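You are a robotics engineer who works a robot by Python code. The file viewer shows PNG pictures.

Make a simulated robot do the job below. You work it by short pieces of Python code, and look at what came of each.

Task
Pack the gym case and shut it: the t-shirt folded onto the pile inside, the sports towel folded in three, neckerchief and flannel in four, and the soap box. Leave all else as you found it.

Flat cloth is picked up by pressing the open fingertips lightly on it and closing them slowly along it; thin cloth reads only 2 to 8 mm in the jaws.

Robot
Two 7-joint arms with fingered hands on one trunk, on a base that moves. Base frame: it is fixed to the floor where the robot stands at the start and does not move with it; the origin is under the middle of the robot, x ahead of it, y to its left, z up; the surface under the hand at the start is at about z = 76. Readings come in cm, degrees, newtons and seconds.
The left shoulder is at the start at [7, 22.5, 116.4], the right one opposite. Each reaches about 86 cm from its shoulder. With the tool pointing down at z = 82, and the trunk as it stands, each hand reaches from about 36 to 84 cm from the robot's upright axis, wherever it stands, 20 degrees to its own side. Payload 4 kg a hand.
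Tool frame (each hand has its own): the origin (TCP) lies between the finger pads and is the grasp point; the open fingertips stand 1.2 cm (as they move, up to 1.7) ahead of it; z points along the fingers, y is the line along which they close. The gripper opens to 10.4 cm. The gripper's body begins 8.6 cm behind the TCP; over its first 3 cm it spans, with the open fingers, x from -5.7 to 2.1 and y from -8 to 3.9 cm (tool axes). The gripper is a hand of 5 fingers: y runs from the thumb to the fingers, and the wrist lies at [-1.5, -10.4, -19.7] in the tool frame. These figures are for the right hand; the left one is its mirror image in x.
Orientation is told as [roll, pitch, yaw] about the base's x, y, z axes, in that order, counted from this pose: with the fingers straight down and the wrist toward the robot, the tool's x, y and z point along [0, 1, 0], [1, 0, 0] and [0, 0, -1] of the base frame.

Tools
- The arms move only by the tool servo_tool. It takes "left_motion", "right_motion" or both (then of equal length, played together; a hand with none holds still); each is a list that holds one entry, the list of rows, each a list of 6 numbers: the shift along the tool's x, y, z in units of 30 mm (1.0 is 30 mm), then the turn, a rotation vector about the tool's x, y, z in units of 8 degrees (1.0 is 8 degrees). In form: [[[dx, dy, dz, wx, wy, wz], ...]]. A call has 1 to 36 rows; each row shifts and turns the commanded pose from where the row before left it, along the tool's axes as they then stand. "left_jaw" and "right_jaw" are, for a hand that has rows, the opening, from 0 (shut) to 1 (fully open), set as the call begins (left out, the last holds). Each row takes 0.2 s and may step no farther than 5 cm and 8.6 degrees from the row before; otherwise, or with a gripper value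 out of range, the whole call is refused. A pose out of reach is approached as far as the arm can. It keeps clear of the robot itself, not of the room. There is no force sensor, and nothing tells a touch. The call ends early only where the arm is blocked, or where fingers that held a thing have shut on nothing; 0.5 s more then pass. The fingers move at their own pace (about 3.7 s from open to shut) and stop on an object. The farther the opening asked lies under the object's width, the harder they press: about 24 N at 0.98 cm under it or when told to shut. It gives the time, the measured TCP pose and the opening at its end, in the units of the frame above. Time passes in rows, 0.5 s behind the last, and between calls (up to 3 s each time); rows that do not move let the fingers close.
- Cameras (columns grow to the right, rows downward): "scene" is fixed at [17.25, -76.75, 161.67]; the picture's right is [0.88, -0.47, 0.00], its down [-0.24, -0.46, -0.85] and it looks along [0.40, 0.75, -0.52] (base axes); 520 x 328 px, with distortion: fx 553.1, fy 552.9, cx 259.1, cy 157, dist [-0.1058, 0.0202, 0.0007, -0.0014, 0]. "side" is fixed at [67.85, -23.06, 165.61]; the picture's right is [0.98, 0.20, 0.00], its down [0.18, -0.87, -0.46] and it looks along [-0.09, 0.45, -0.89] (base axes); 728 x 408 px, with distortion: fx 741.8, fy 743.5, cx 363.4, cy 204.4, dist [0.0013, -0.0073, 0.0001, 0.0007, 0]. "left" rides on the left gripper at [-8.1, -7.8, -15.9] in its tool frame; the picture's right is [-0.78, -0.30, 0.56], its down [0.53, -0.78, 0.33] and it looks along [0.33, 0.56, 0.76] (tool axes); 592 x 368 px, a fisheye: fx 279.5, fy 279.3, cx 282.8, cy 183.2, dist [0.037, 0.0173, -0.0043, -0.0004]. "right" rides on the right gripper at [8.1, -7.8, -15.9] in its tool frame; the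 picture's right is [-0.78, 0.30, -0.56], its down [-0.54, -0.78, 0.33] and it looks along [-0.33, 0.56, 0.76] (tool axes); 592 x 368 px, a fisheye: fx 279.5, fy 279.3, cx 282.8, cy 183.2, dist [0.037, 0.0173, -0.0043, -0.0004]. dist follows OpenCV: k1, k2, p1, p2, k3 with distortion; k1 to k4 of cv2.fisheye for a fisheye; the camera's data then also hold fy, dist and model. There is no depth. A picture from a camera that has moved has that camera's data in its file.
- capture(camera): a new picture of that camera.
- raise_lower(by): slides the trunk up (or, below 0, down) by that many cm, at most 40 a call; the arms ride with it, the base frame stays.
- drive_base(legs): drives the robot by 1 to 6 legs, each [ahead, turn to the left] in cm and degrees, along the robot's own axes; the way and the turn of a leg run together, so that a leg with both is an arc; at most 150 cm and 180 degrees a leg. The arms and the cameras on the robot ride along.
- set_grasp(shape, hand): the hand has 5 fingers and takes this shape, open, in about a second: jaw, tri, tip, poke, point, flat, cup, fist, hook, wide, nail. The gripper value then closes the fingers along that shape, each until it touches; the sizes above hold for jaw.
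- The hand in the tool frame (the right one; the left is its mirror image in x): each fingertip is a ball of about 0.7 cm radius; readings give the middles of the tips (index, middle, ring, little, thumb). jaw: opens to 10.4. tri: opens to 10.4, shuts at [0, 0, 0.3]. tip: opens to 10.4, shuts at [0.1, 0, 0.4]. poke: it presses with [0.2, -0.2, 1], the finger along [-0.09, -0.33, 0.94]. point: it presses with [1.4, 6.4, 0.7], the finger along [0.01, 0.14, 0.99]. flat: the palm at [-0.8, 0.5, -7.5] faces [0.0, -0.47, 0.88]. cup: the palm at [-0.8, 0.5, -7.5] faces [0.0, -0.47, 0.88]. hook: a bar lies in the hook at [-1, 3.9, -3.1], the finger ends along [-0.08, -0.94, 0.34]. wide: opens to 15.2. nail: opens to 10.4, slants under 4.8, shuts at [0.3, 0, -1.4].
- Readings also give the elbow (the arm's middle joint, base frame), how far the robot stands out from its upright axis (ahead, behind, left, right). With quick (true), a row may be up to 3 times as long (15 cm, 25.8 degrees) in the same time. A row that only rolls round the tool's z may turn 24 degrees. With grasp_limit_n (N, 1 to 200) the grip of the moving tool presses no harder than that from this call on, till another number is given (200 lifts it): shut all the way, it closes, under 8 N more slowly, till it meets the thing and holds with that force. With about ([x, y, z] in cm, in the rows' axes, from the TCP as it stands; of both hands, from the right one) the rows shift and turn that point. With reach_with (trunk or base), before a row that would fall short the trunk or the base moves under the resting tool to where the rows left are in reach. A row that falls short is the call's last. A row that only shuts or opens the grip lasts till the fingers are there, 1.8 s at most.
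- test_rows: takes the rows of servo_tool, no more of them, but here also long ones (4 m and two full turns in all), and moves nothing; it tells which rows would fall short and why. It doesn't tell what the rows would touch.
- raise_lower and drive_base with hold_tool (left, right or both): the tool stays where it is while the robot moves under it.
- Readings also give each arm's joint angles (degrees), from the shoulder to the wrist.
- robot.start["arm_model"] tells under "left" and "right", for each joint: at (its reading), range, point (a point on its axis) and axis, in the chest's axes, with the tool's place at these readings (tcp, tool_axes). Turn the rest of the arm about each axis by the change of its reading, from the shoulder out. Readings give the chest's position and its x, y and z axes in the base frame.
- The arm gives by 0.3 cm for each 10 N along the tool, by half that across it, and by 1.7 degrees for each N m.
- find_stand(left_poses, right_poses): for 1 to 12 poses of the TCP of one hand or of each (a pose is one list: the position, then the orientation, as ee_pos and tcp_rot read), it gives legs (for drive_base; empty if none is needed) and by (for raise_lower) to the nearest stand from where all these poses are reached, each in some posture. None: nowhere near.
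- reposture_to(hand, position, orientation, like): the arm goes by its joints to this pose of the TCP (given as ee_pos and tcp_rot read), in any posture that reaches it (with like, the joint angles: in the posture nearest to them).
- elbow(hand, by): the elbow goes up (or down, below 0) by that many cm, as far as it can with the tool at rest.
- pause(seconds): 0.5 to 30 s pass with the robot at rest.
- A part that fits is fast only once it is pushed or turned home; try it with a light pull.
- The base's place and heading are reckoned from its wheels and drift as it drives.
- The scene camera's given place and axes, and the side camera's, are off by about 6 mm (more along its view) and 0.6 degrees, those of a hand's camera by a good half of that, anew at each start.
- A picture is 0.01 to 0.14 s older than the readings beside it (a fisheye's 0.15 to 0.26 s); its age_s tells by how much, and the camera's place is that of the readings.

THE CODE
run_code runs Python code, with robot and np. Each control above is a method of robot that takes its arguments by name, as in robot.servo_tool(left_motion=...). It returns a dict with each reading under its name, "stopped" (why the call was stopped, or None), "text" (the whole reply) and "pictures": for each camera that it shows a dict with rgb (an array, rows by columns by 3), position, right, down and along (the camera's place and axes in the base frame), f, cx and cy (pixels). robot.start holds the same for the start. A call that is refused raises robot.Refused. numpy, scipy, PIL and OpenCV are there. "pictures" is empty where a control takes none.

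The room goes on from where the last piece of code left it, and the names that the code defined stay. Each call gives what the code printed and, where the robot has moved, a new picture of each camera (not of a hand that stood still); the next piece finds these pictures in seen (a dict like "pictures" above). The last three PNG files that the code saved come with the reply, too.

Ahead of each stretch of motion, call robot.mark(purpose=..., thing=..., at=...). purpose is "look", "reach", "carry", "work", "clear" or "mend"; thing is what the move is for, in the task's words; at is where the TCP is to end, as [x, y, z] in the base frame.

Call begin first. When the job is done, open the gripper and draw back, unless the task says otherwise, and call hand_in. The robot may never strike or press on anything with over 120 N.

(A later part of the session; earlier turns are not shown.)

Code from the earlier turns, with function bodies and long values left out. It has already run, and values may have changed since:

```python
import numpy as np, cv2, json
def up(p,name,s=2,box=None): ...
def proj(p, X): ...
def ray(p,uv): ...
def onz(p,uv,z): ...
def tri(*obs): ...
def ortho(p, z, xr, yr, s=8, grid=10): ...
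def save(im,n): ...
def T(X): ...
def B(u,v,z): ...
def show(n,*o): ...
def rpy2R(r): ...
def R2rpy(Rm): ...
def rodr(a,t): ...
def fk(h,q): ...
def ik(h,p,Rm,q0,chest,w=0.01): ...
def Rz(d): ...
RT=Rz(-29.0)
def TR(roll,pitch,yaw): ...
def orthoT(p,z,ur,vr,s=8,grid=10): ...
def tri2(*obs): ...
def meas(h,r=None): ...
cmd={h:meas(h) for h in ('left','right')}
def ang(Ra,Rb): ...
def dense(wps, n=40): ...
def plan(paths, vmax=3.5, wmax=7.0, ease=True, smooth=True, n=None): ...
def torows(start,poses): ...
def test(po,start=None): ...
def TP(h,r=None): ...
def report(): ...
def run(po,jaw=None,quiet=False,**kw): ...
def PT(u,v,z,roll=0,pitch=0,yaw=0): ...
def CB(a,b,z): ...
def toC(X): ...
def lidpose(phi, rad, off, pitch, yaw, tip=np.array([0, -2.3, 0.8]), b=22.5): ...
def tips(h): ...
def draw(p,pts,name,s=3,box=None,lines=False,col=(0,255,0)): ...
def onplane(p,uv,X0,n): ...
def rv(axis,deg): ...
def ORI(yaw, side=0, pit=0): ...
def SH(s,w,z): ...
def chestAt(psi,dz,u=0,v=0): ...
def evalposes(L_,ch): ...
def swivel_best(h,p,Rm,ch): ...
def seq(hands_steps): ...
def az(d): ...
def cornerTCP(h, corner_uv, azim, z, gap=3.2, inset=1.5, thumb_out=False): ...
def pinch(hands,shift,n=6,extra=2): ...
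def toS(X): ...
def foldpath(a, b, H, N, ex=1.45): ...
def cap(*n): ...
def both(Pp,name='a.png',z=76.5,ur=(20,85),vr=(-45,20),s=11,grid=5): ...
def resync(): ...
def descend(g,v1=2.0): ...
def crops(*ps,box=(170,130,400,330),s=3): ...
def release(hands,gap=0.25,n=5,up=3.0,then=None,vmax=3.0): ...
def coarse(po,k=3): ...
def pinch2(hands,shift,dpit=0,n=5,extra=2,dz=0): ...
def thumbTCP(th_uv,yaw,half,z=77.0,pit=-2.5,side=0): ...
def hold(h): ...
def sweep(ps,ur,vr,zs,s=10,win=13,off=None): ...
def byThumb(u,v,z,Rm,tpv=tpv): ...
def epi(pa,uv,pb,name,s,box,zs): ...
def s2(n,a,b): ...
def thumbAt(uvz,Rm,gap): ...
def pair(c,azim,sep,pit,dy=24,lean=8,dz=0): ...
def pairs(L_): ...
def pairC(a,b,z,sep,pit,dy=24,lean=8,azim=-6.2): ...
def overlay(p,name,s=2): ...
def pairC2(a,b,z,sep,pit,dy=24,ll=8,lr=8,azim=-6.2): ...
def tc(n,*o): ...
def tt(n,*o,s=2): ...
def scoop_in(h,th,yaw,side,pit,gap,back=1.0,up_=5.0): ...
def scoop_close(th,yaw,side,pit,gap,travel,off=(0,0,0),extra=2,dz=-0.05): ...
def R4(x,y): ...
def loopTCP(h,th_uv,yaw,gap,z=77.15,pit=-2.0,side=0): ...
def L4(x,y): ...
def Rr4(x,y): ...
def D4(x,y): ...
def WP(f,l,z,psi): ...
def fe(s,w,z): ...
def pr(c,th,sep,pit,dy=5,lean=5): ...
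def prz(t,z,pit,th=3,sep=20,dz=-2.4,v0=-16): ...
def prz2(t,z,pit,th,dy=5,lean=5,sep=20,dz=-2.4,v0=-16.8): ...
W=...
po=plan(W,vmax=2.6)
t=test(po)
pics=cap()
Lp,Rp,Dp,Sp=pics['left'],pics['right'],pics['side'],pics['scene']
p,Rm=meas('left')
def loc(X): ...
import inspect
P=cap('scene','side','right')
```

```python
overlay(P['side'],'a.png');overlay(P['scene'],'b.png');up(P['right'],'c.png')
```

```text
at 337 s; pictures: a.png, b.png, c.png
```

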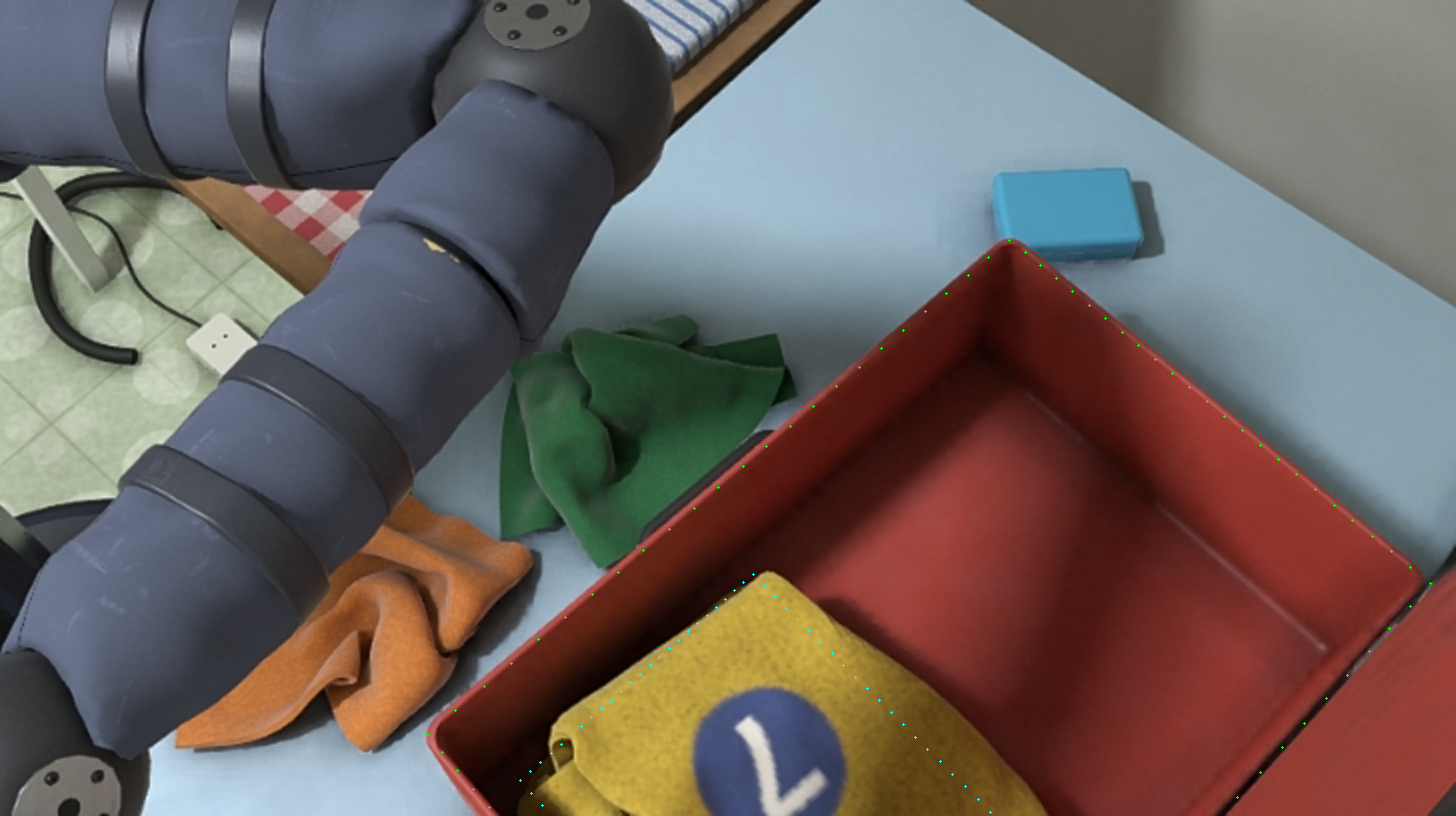

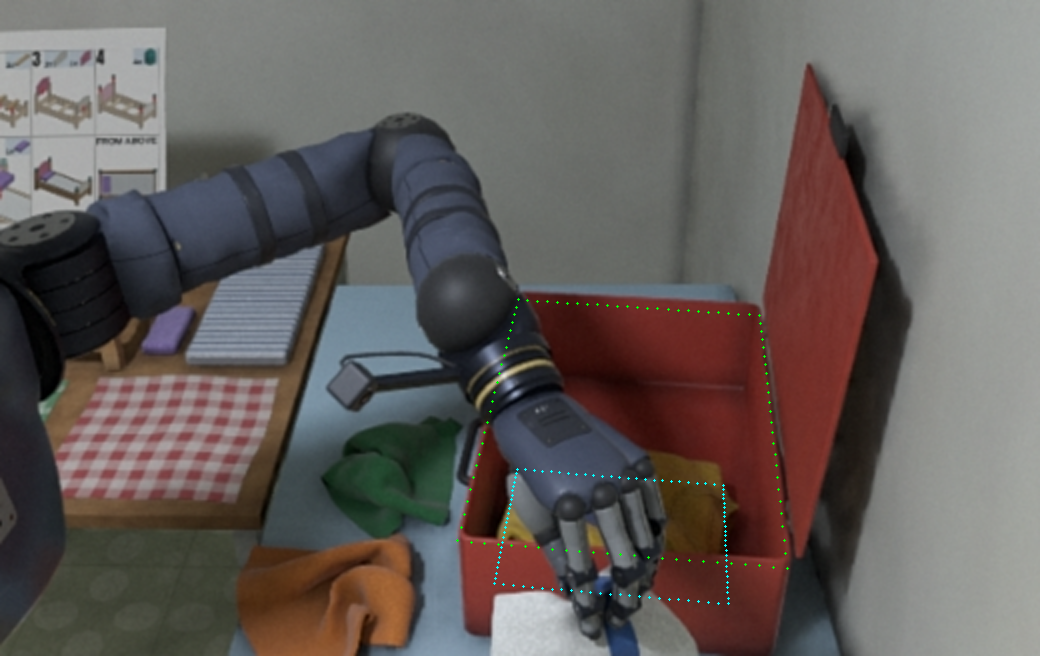

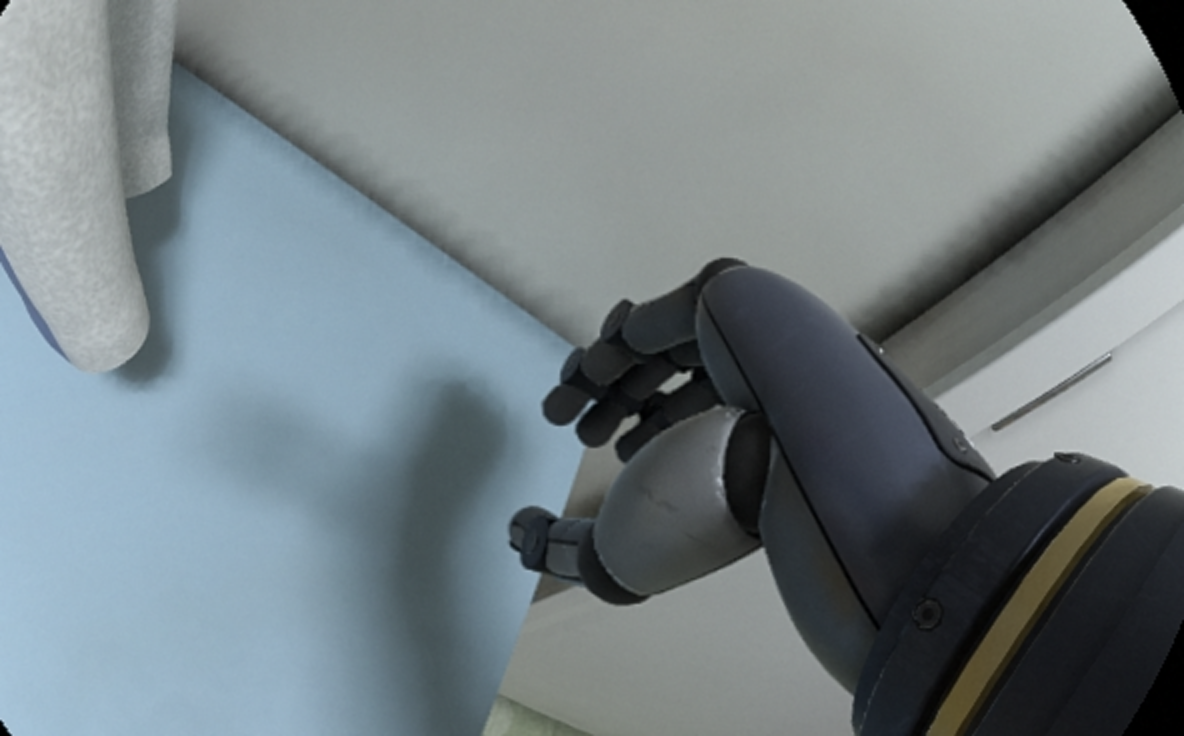

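```python
def PC(a,b,z,pit,yaw=-6.2,side=0): return (CB(a,b,z),ORI(yaw,side,pit))
way=[(B(57,-3,116.5),ORI(-52,0,-29)),(B(61,18,118.5),ORI(-30,0,-32)),PC(20,32,117,-35,-10),PC(23.5,35.3,110,-38),PC(24.5,35.3,104,-38)]
po=plan({'left':way},vmax=3.0,wmax=6)
print(len(po['left']));print(test(po))
c0=dict(cmd);cmd['left']=way[-1]
way2=[PC(24,35.3,100.5,-38),PC(19,35.3,98,-32),PC(13,35.3,93,-20),PC(9,35.3,87.5,-8),PC(7.3,35.3,83,-3)]
p2=plan({'left':way2},vmax=2.0);cmd.update(c0)
full={'left':po['left'][::2]+p2['left']}
print(test(full))
for w in way2:
    p,Rm=w;print(toC(p),'wrist',toC(p+Rm@np.array([1.5,-10.4,-19.7])),'body',toC(p+Rm@np.array([0,-8,-8.6])),toC(p+Rm@np.array([0,-8,-11.6])),'cam',toC(p+Rm@np.array([-8.1,-7.8,-15.9])),'knuckle',toC(p+Rm@np.array([0,5.5,-4.5])))
```

```text
30
every row is in reach
left fingertips at the last pose, as now bent (base frame): [[89.1, 7.8, 104.0], [90.3, 9.4, 103.9], [90.6, 11.1, 103.9], [90.9, 12.7, 105.1], [88.5, 9.4, 103.1]]
every row is in reach
left fingertips at the last pose, as now bent (base frame): [[75.0, 17.8, 82.5], [76.2, 19.4, 82.4], [76.5, 21.0, 82.9], [77.5, 22.2, 84.2], [74.1, 19.5, 82.6]]
[ 24.   35.3 100.5] wrist [  3.7  36.8 109.6] body [ 12.4  35.3 102.4] [ 10.6  35.3 104.7] cam [  8.1  27.2 108.2] knuckle [ 25.6  35.3 107.4]
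[19.  35.3 98. ] wrist [ -0.3  36.8 109.2] body [  7.7  35.3 101.1] [  6.1  35.3 103.6] cam [  4.   27.2 107.4] knuckle [ 21.3  35.3 104.7]
[13.  35.3 93. ] wrist [ -3.5  36.8 108. ] body [ 2.5 35.3 98.3] [  1.5  35.3 101.2] cam [  0.2  27.2 105.3] knuckle [16.6 35.3 99.1]
[ 9.  35.3 87.5] wrist [ -4.   36.8 105.6] body [-0.1 35.3 94.9] [-0.5 35.3 97.9] cam [ -0.9  27.2 102.2] knuckle [13.8 35.3 92.7]
[ 7.3 35.3 83. ] wrist [ -4.1  36.8 102.1] body [-1.1 35.3 91.2] [-1.3 35.3 94.2] cam [-1.3 27.2 98.5] knuckle [12.6 35.3 87.8]
at 337 s; pictures: scene, side
```

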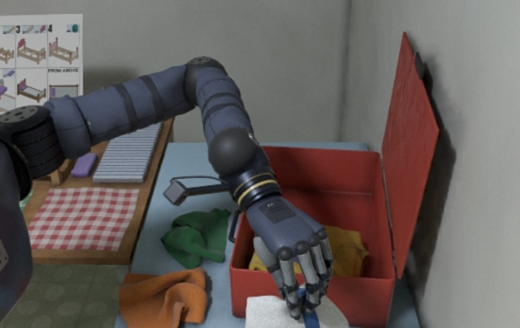

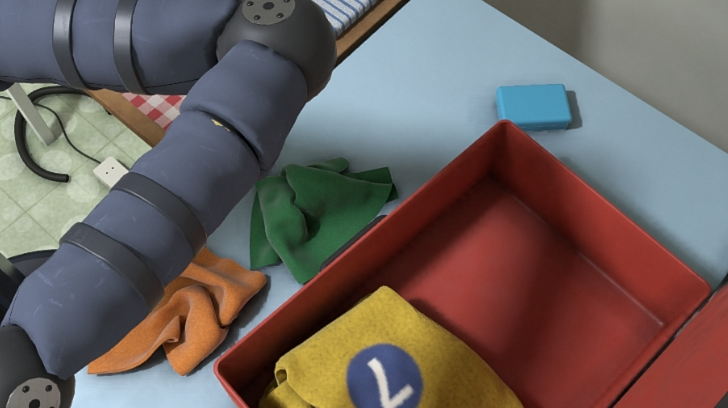

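```python
way=[(B(57,-3,116.5),ORI(-52,0,-29)),(B(61,18,118.5),ORI(-30,0,-32)),PC(19.5,32,117,-35,-10),PC(22.5,35.0,110,-38),PC(23.3,35.3,105,-38)]
po=plan({'left':way},vmax=3.0,wmax=6)
robot.mark(purpose='carry',thing='sports towel',at=way[-1][0].tolist())
r=run(po);print(hold('left'))
P=cap();up(P['side'],'a.png');up(P['scene'],'b.png');up(P['left'],'c.png')
```

```text
left [ 72.3  51.  105. ] [  0.  -38.2  -6.1] gap 0.0 err [-0.    0.15  0.05] 0.2 q [99.1, 96.5, -101.6, 77.4, 122.4, -14.5, -34.1] elbow [ 21.3  51.6 115.6]
right [ 56.  -33.9  93.1] [  4.8 -11.7   4.9] gap 3.06 err [-0.03  0.09  0.11] 0.4 q [103.8, 45.7, -120.2, 98.4, 58.9, -27.1, 56.0] elbow [ 16.4 -51.9 121.1]
t 343.8 stopped None chest [0.02, 0.0, 116.31]
[1.93, 2.09]
at 344 s; pictures: scene, left, side, a.png, b.png, c.png
```

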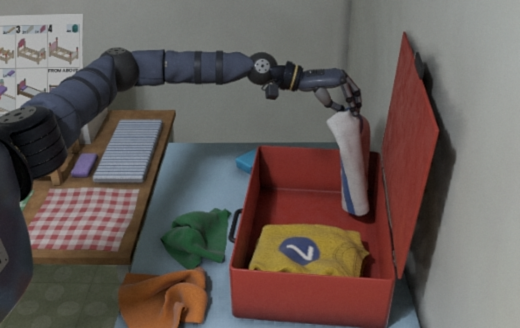

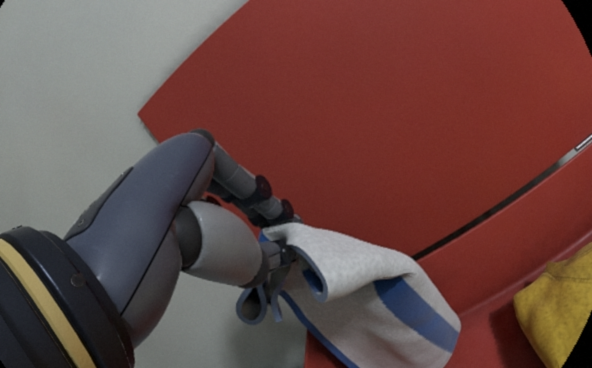

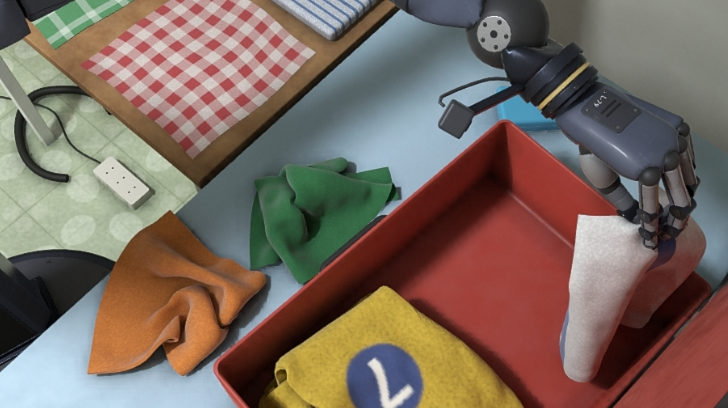

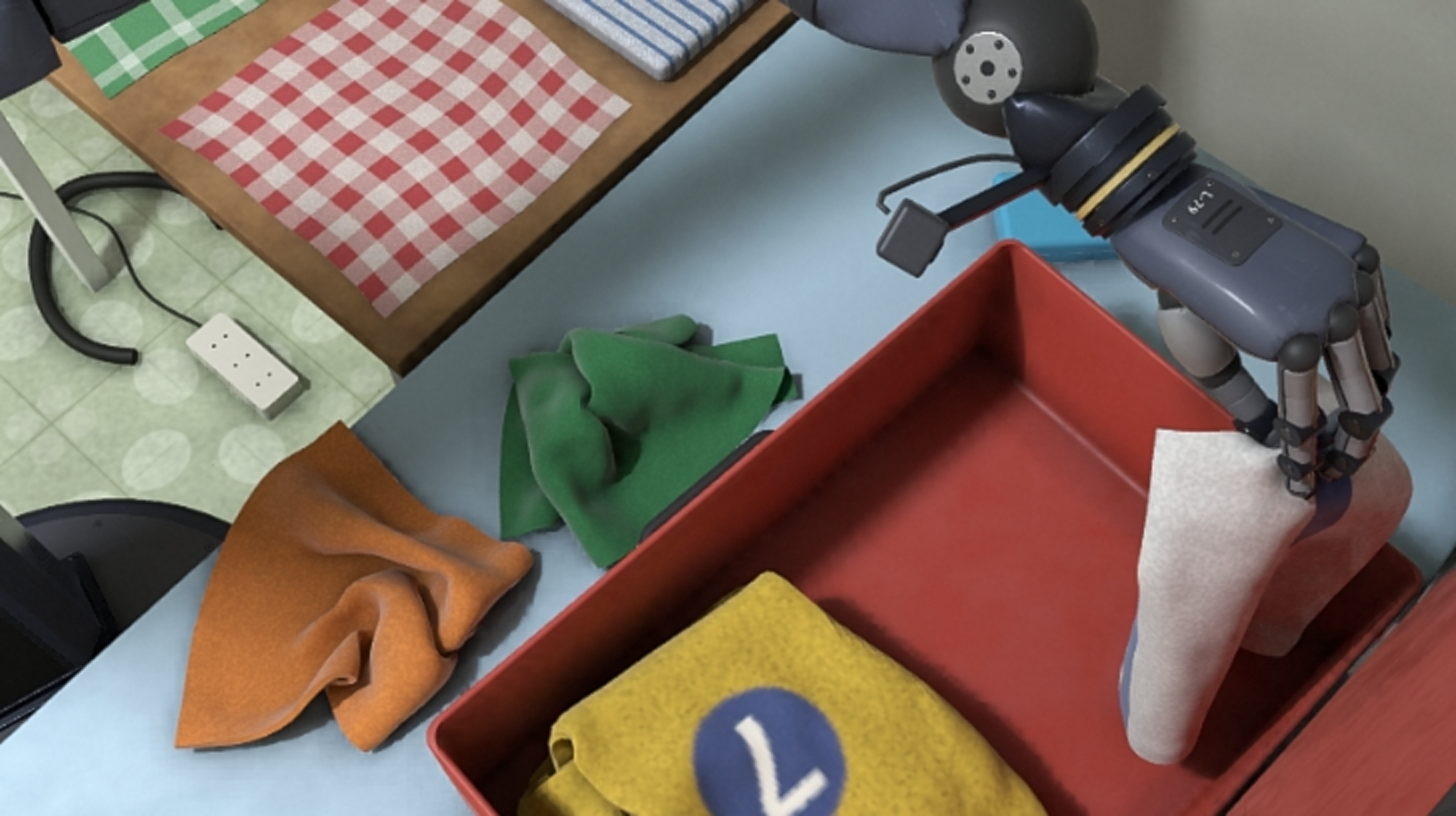

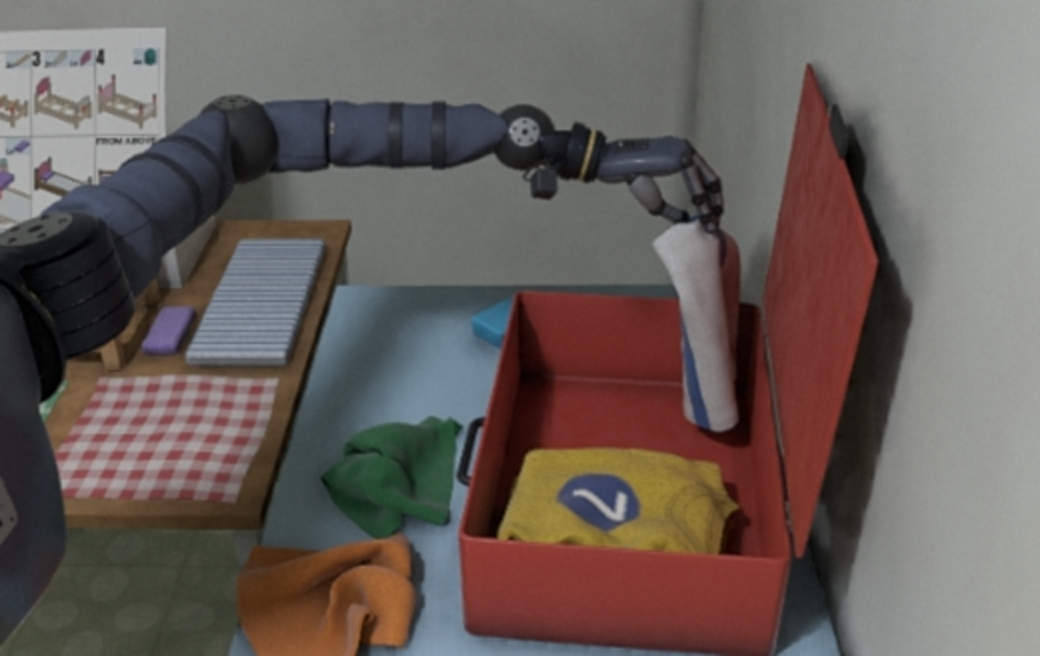

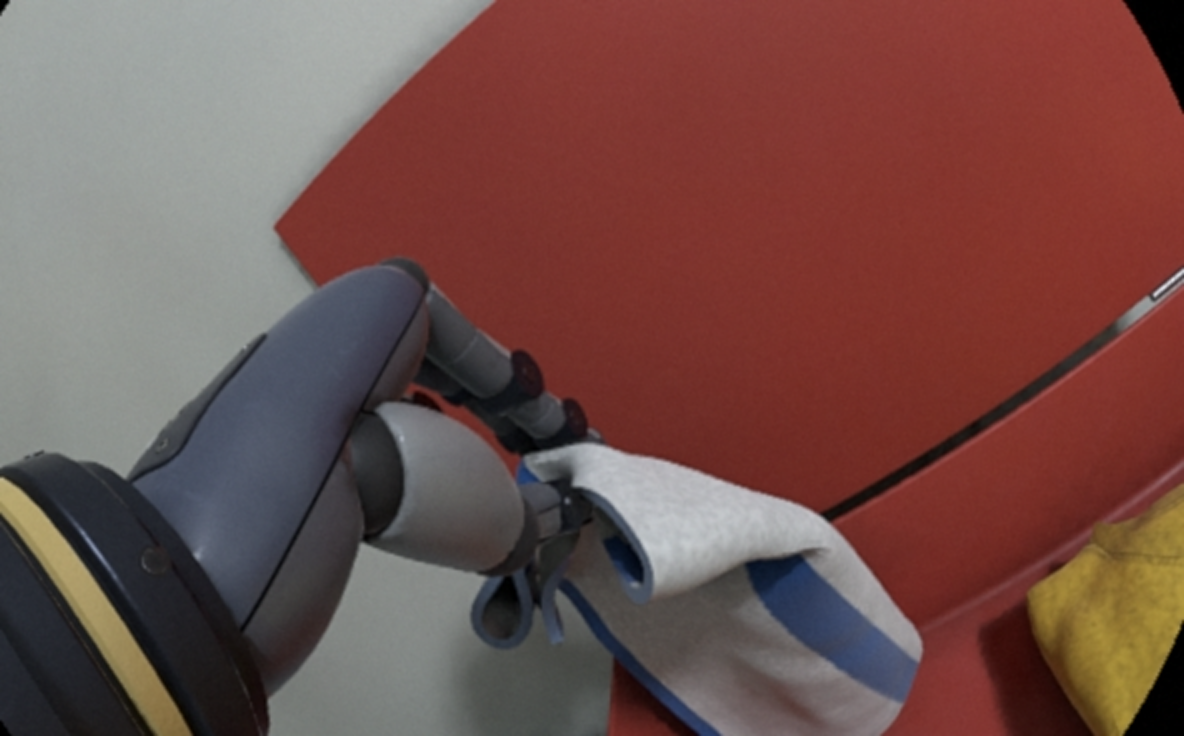

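```python
tc('fold2 bottom',(P['side'],(1160,762)),(P['scene'],(722,432)))
tc('top right corner',(P['side'],(1157,430)),(P['scene'],(654,244)))
for z in (79,80,81,82,83):
    print(z,[toC(onz(P['side'],np.array(uv)/2,z)) for uv in ((1160,762),(1285,655),(1240,650))],toC(onz(P['left'],np.array((920,690))/2,z)),toC(onz(P['left'],np.array((718,735))/2,z)))
up(P['side'],'a.png',5,(520,170,728,408));up(P['scene'],'b.png',7,(300,90,400,240))
```

```text
fold2 bottom case [26.4 29.3 83. ] table [74.7 44.6 83. ] [0.37, 0.37]
top right corner case [ 16.7  32.1 105.7] table [ 65.3  48.5 105.7] [0.1, 0.1]
79 [array([26.8, 30.8, 79. ]), array([27.8, 41.4, 79. ]), array([25.8, 39.7, 79. ])] [25.4 29.9 79. ] [27.9 43.7 79. ]
80 [array([26.8, 30.4, 80. ]), array([27.8, 40.9, 80. ]), array([25.8, 39.2, 80. ])] [24.8 29.8 80. ] [27.3 43.2 80. ]
81 [array([26.8, 30. , 81. ]), array([27.8, 40.4, 81. ]), array([25.8, 38.7, 81. ])] [24.3 29.8 81. ] [26.7 42.7 81. ]
82 [array([26.8, 29.6, 82. ]), array([27.8, 39.9, 82. ]), array([25.8, 38.2, 82. ])] [23.8 29.7 82. ] [26.1 42.2 82. ]
83 [array([26.8, 29.3, 83. ]), array([27.7, 39.4, 83. ]), array([25.8, 37.7, 83. ])] [23.2 29.6 83. ] [25.5 41.8 83. ]
at 344 s; pictures: a.png, b.png
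```

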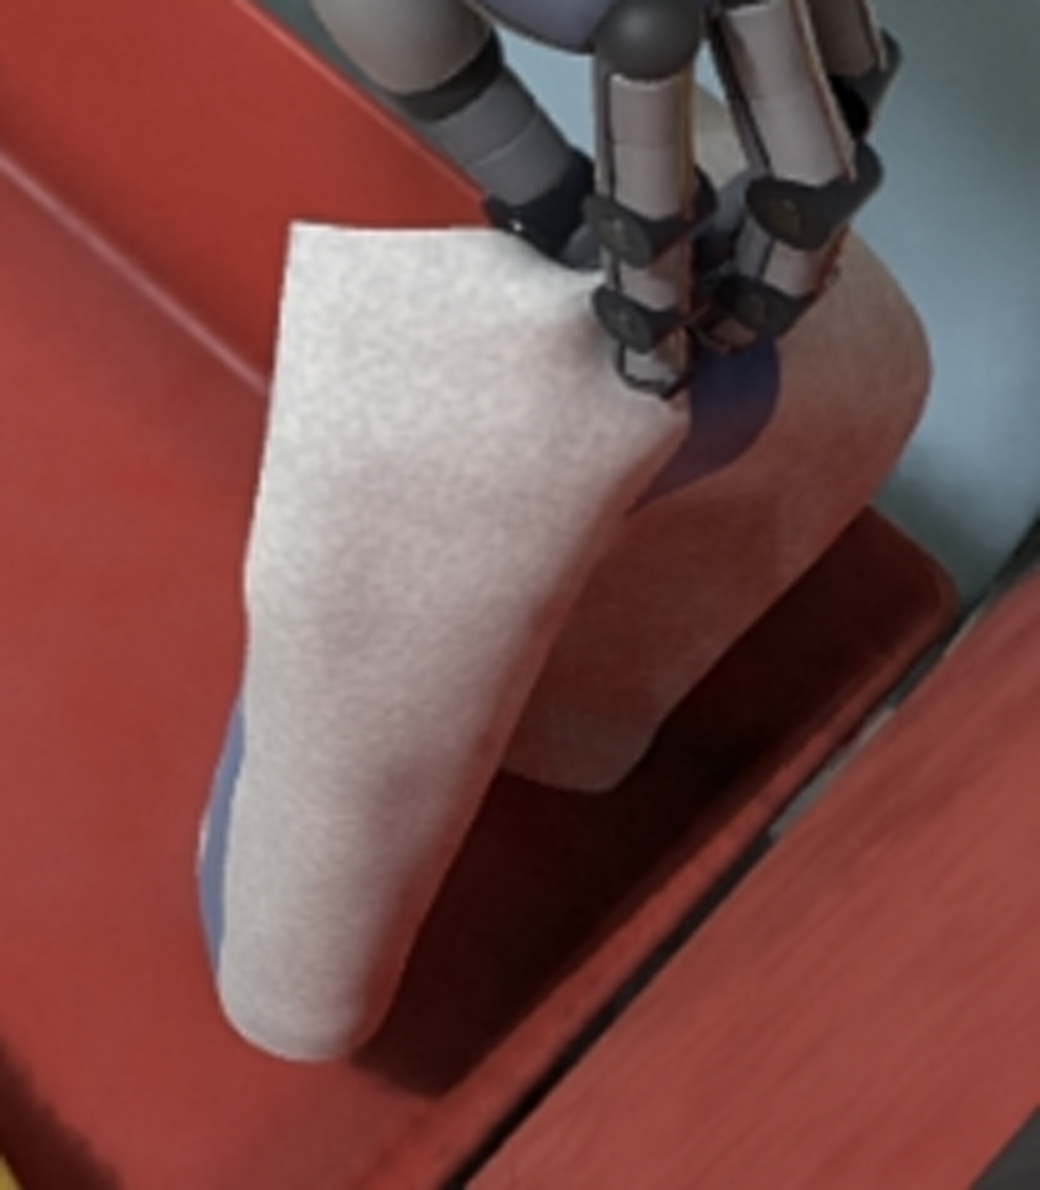

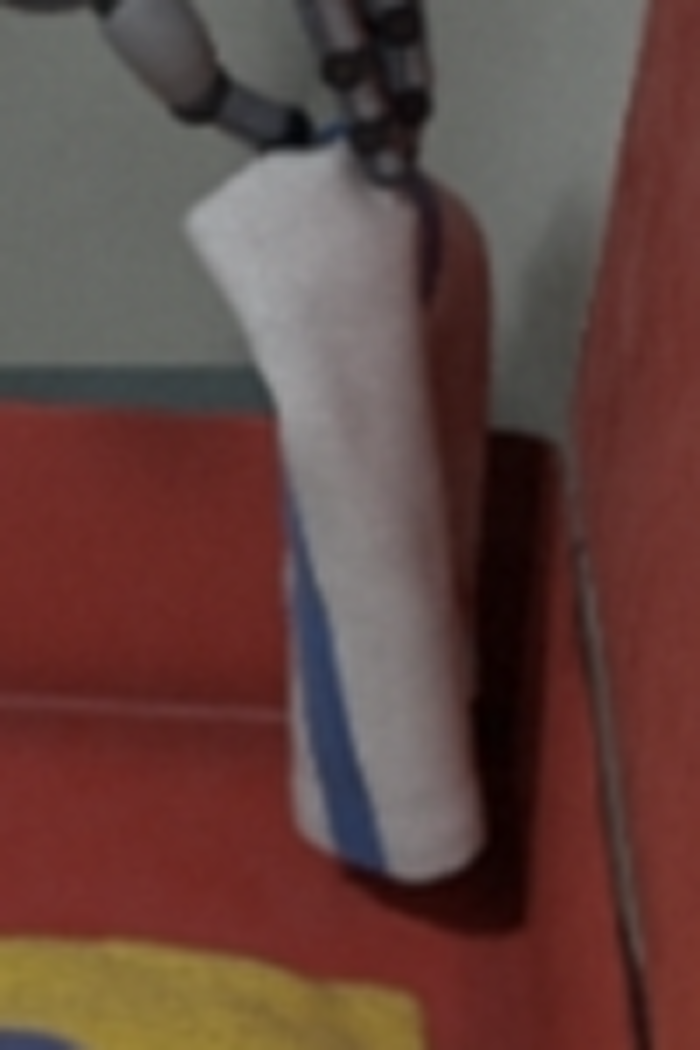

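```python
way2=[PC(26.2,35.3,101.8,-38),PC(25.2,35.3,99.0,-38),PC(21,35.3,96.6,-35),PC(16,35.3,93.8,-28),PC(11.5,35.3,90,-17),PC(8.4,35.3,86,-8),PC(7.2,35.3,83,-3)]
po=plan({'left':way2},vmax=1.6)
print(len(po['left']),test(po)[:60])
robot.mark(purpose='carry',thing='sports towel',at=way2[-1][0].tolist())
r=run(po);print(hold('left'))
P=cap();up(P['side'],'a.png');up(P['scene'],'b.png');up(P['left'],'c.png')
```

```text
24 every row is in reach
left fingertips at the last pose, as n
left [56.3 52.7 83. ] [ 0.  -3.  -6.2] gap 0.0 err [0.   0.09 0.02] 0.0 q [71.9, 101.9, -103.0, 84.6, 113.9, -21.0, -22.4] elbow [ 18.2  52.2 117.5]
right [ 56.  -33.9  93.1] [  4.8 -11.7   4.9] gap 3.06 err [-0.02  0.09  0.1 ] 0.4 q [103.6, 45.6, -120.2, 98.4, 58.7, -27.1, 56.1] elbow [ 16.4 -51.9 121.2]
t 349.8 stopped None chest [0.04, -0.02, 116.4]
[1.83, 1.91]
at 350 s; pictures: scene, left, side, a.png, b.png, c.png
```

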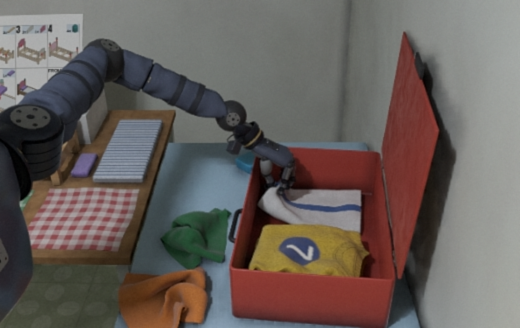

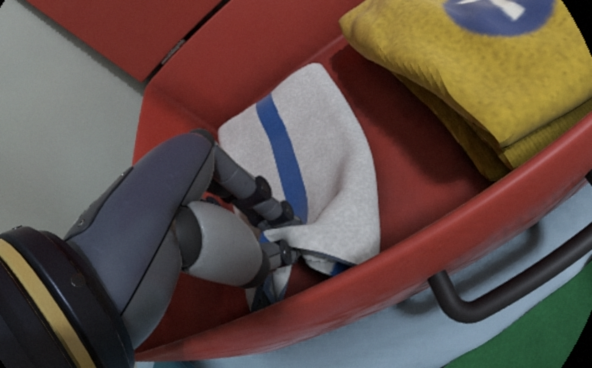

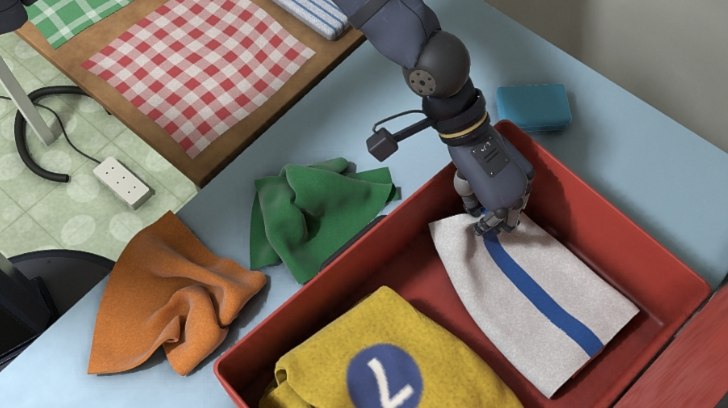

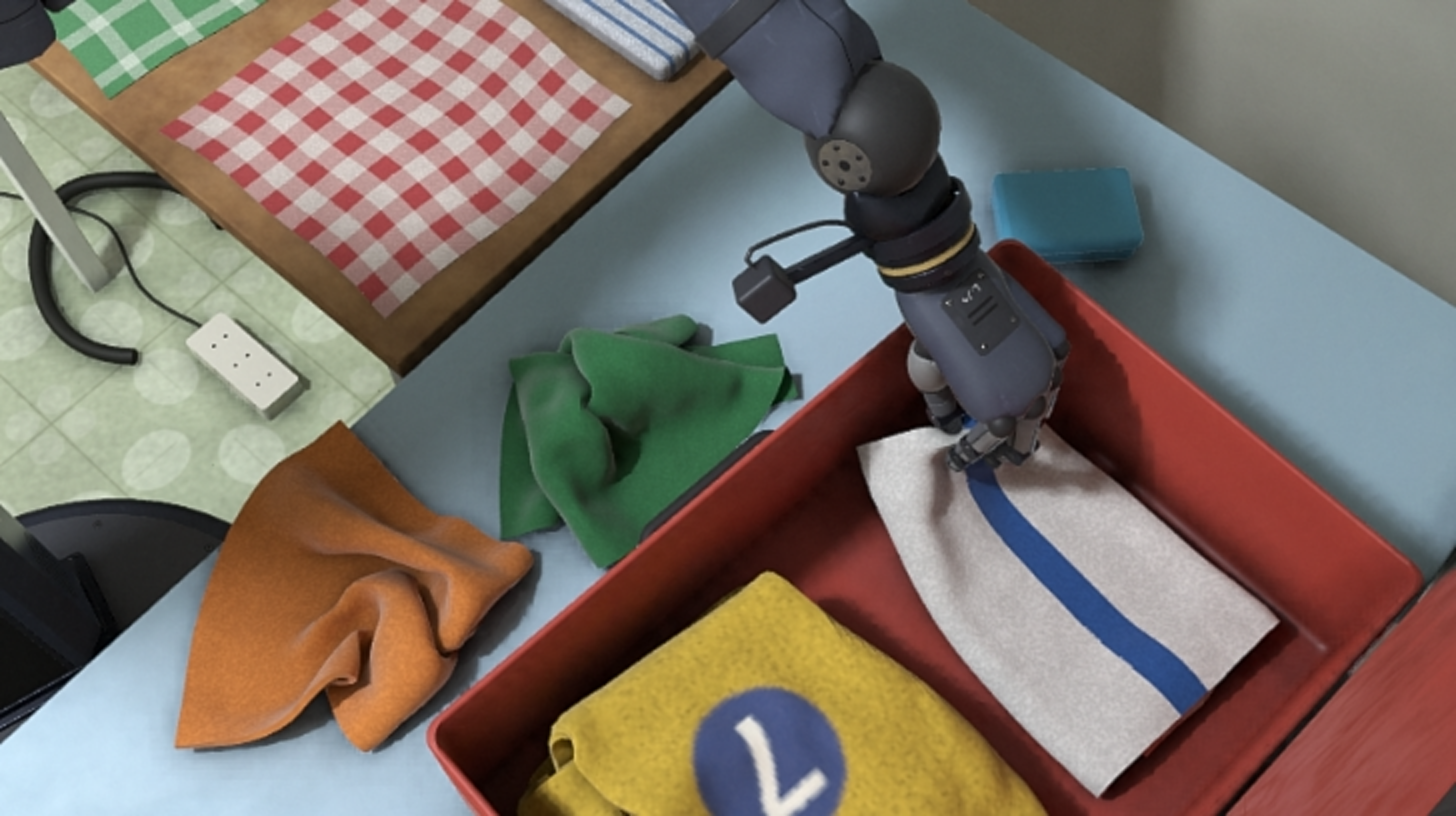

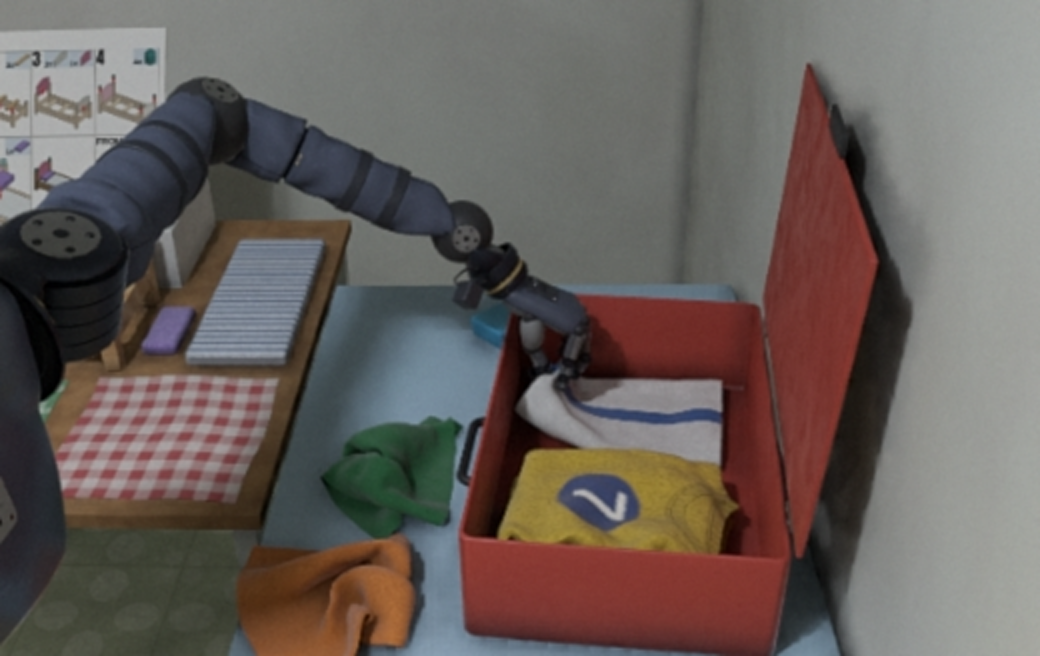

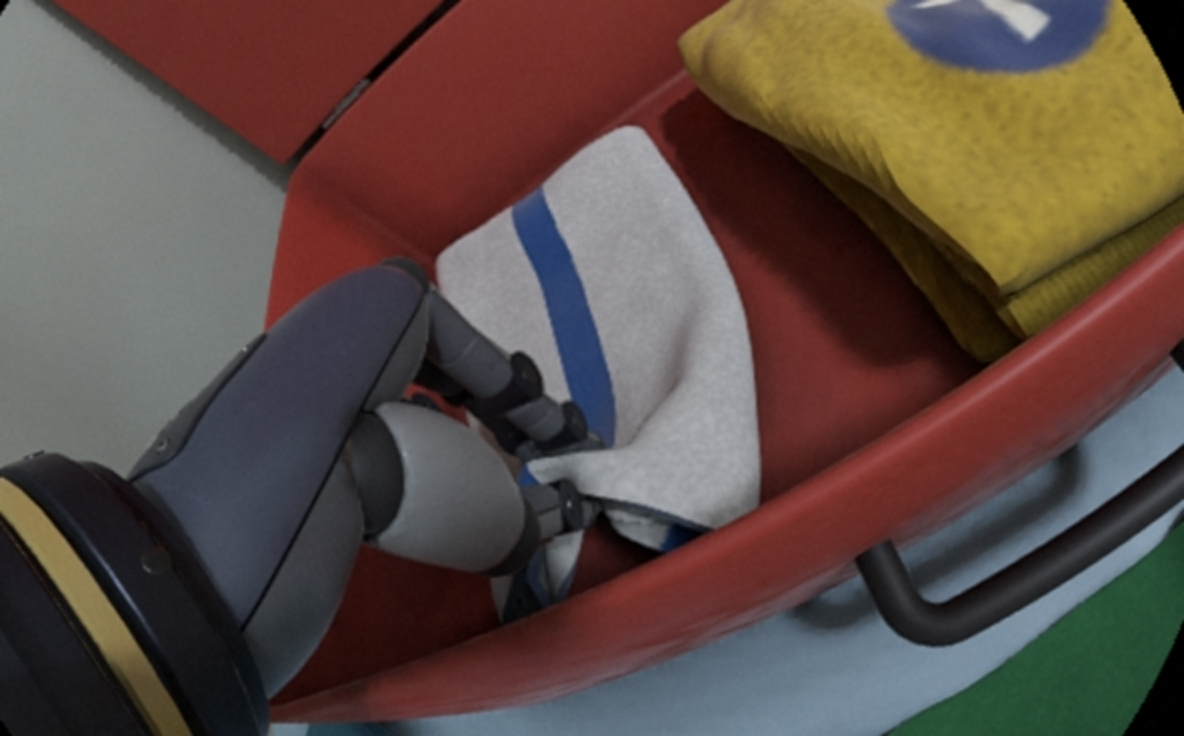

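```python
g=PC(7.7,35.3,82.6,-3)
po={'left':[(cmd['left'][0]+(g[0]-cmd['left'][0])*k/3,g[1]) for k in (1,2,3)]+[g]*3+[PC(7.7,35.3,83.4,-3),PC(7.5,35.3,85.3,-3),PC(7.0,35.3,88.2,-3),PC(6.2,35.3,91.4,-3),PC(5.4,35.3,94,-3),PC(5,35.3,95.2,-3)]}
robot.mark(purpose='clear',thing='sports towel',at=po['left'][-1][0].tolist())
r=run(po,{'left':0.36})
P=cap();up(P['side'],'a.png');up(P['scene'],'b.png');up(P['left'],'c.png')
```

```text
left [54.1 52.9 95.2] [ 0.  -3.  -6.3] gap 3.76 err [0.01 0.08 0.04] 0.1 q [75.4, 112.6, -86.0, 93.5, 103.5, -40.8, -13.1] elbow [ 12.4  52.4 119.5]
right [ 56.  -33.9  93.1] [  4.8 -11.7   4.9] gap 3.06 err [-0.02  0.09  0.09] 0.4 q [103.2, 45.6, -120.1, 98.3, 58.2, -26.9, 56.5] elbow [ 16.5 -51.9 121.3]
t 352.5 stopped None chest [0.03, -0.02, 116.67]
at 353 s; pictures: scene, left, side, a.png, b.png, c.png
```

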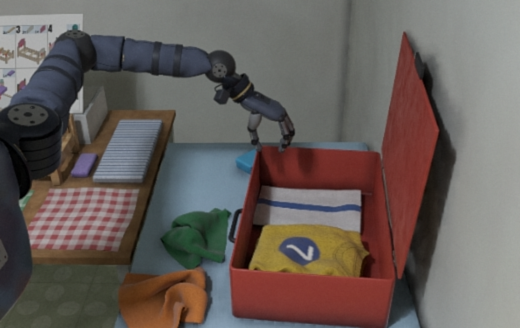

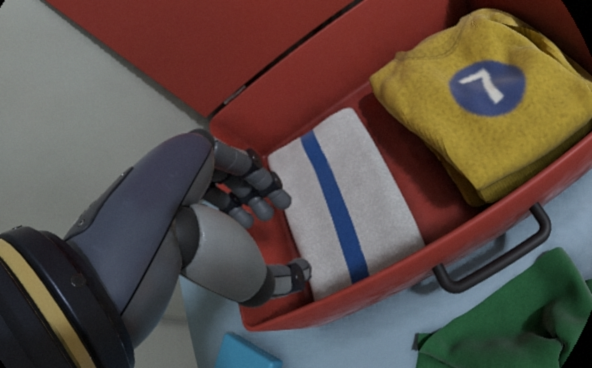

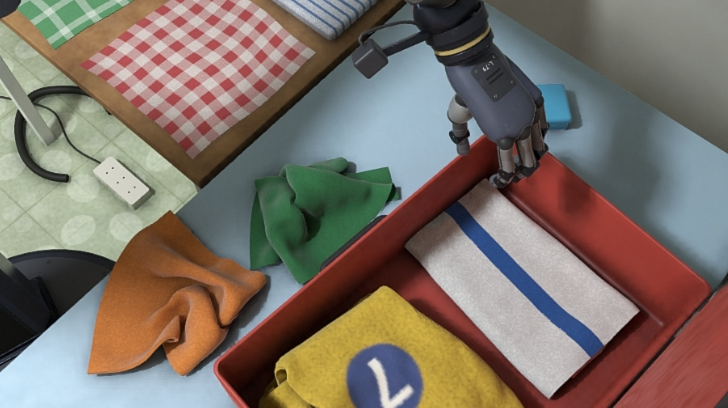

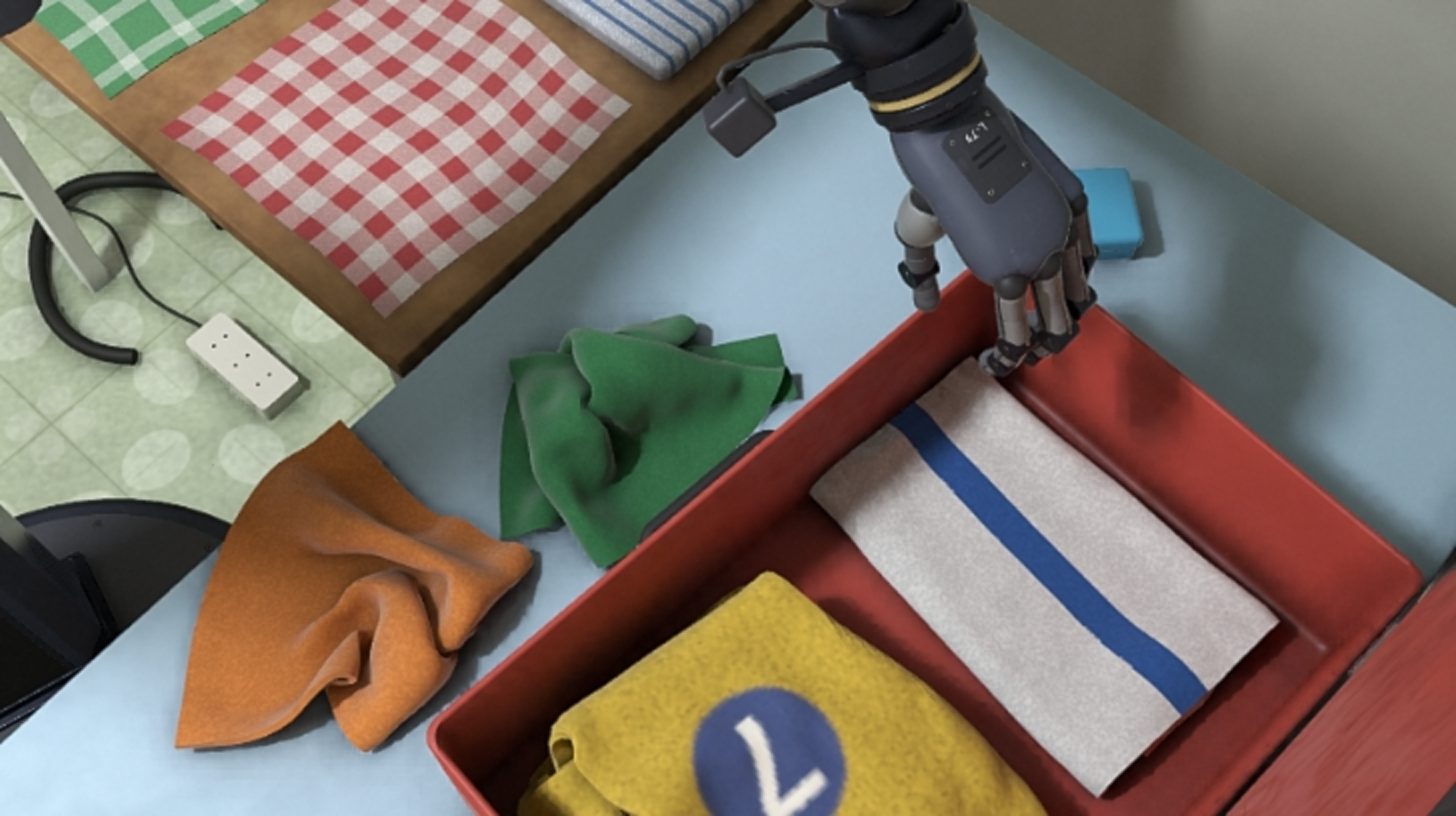

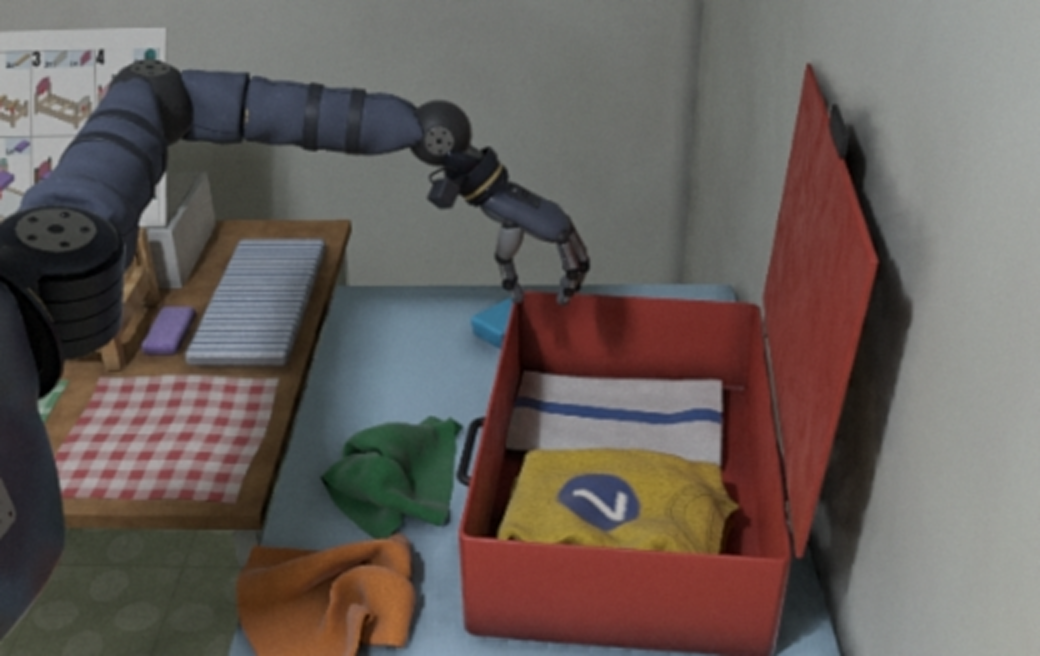

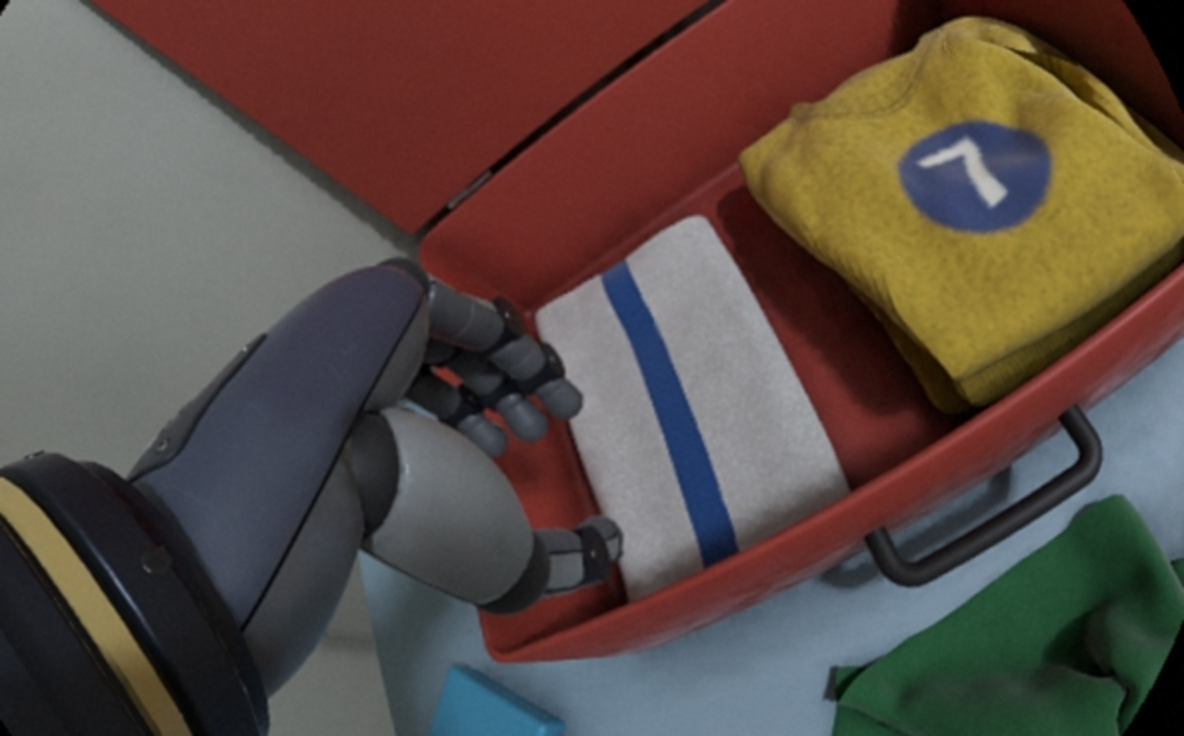

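```python
def avg(cam,n=8):
    ps=[robot.capture(camera=cam)['pictures'][cam] for _ in range(n)]
    q=dict(ps[0]);q['rgb']=np.mean([p['rgb'].astype(np.float32) for p in ps],0).round().astype(np.uint8);return q
S=avg('side',6);Sc=avg('scene',6)
def enh(im,g=0.6):
    return (255*(im.astype(np.float32)/255)**g).astype(np.uint8)
up(enh(S['rgb']),'a.png',8,(240,145,410,295))
up(enh(Sc['rgb']),'b.png',12,(150,198,245,275))
save(enh(orthoT(S,77,(18,50),(4,58),20,5)),'c.png')
```

```text
at 353 s; pictures: a.png, b.png, c.png
```

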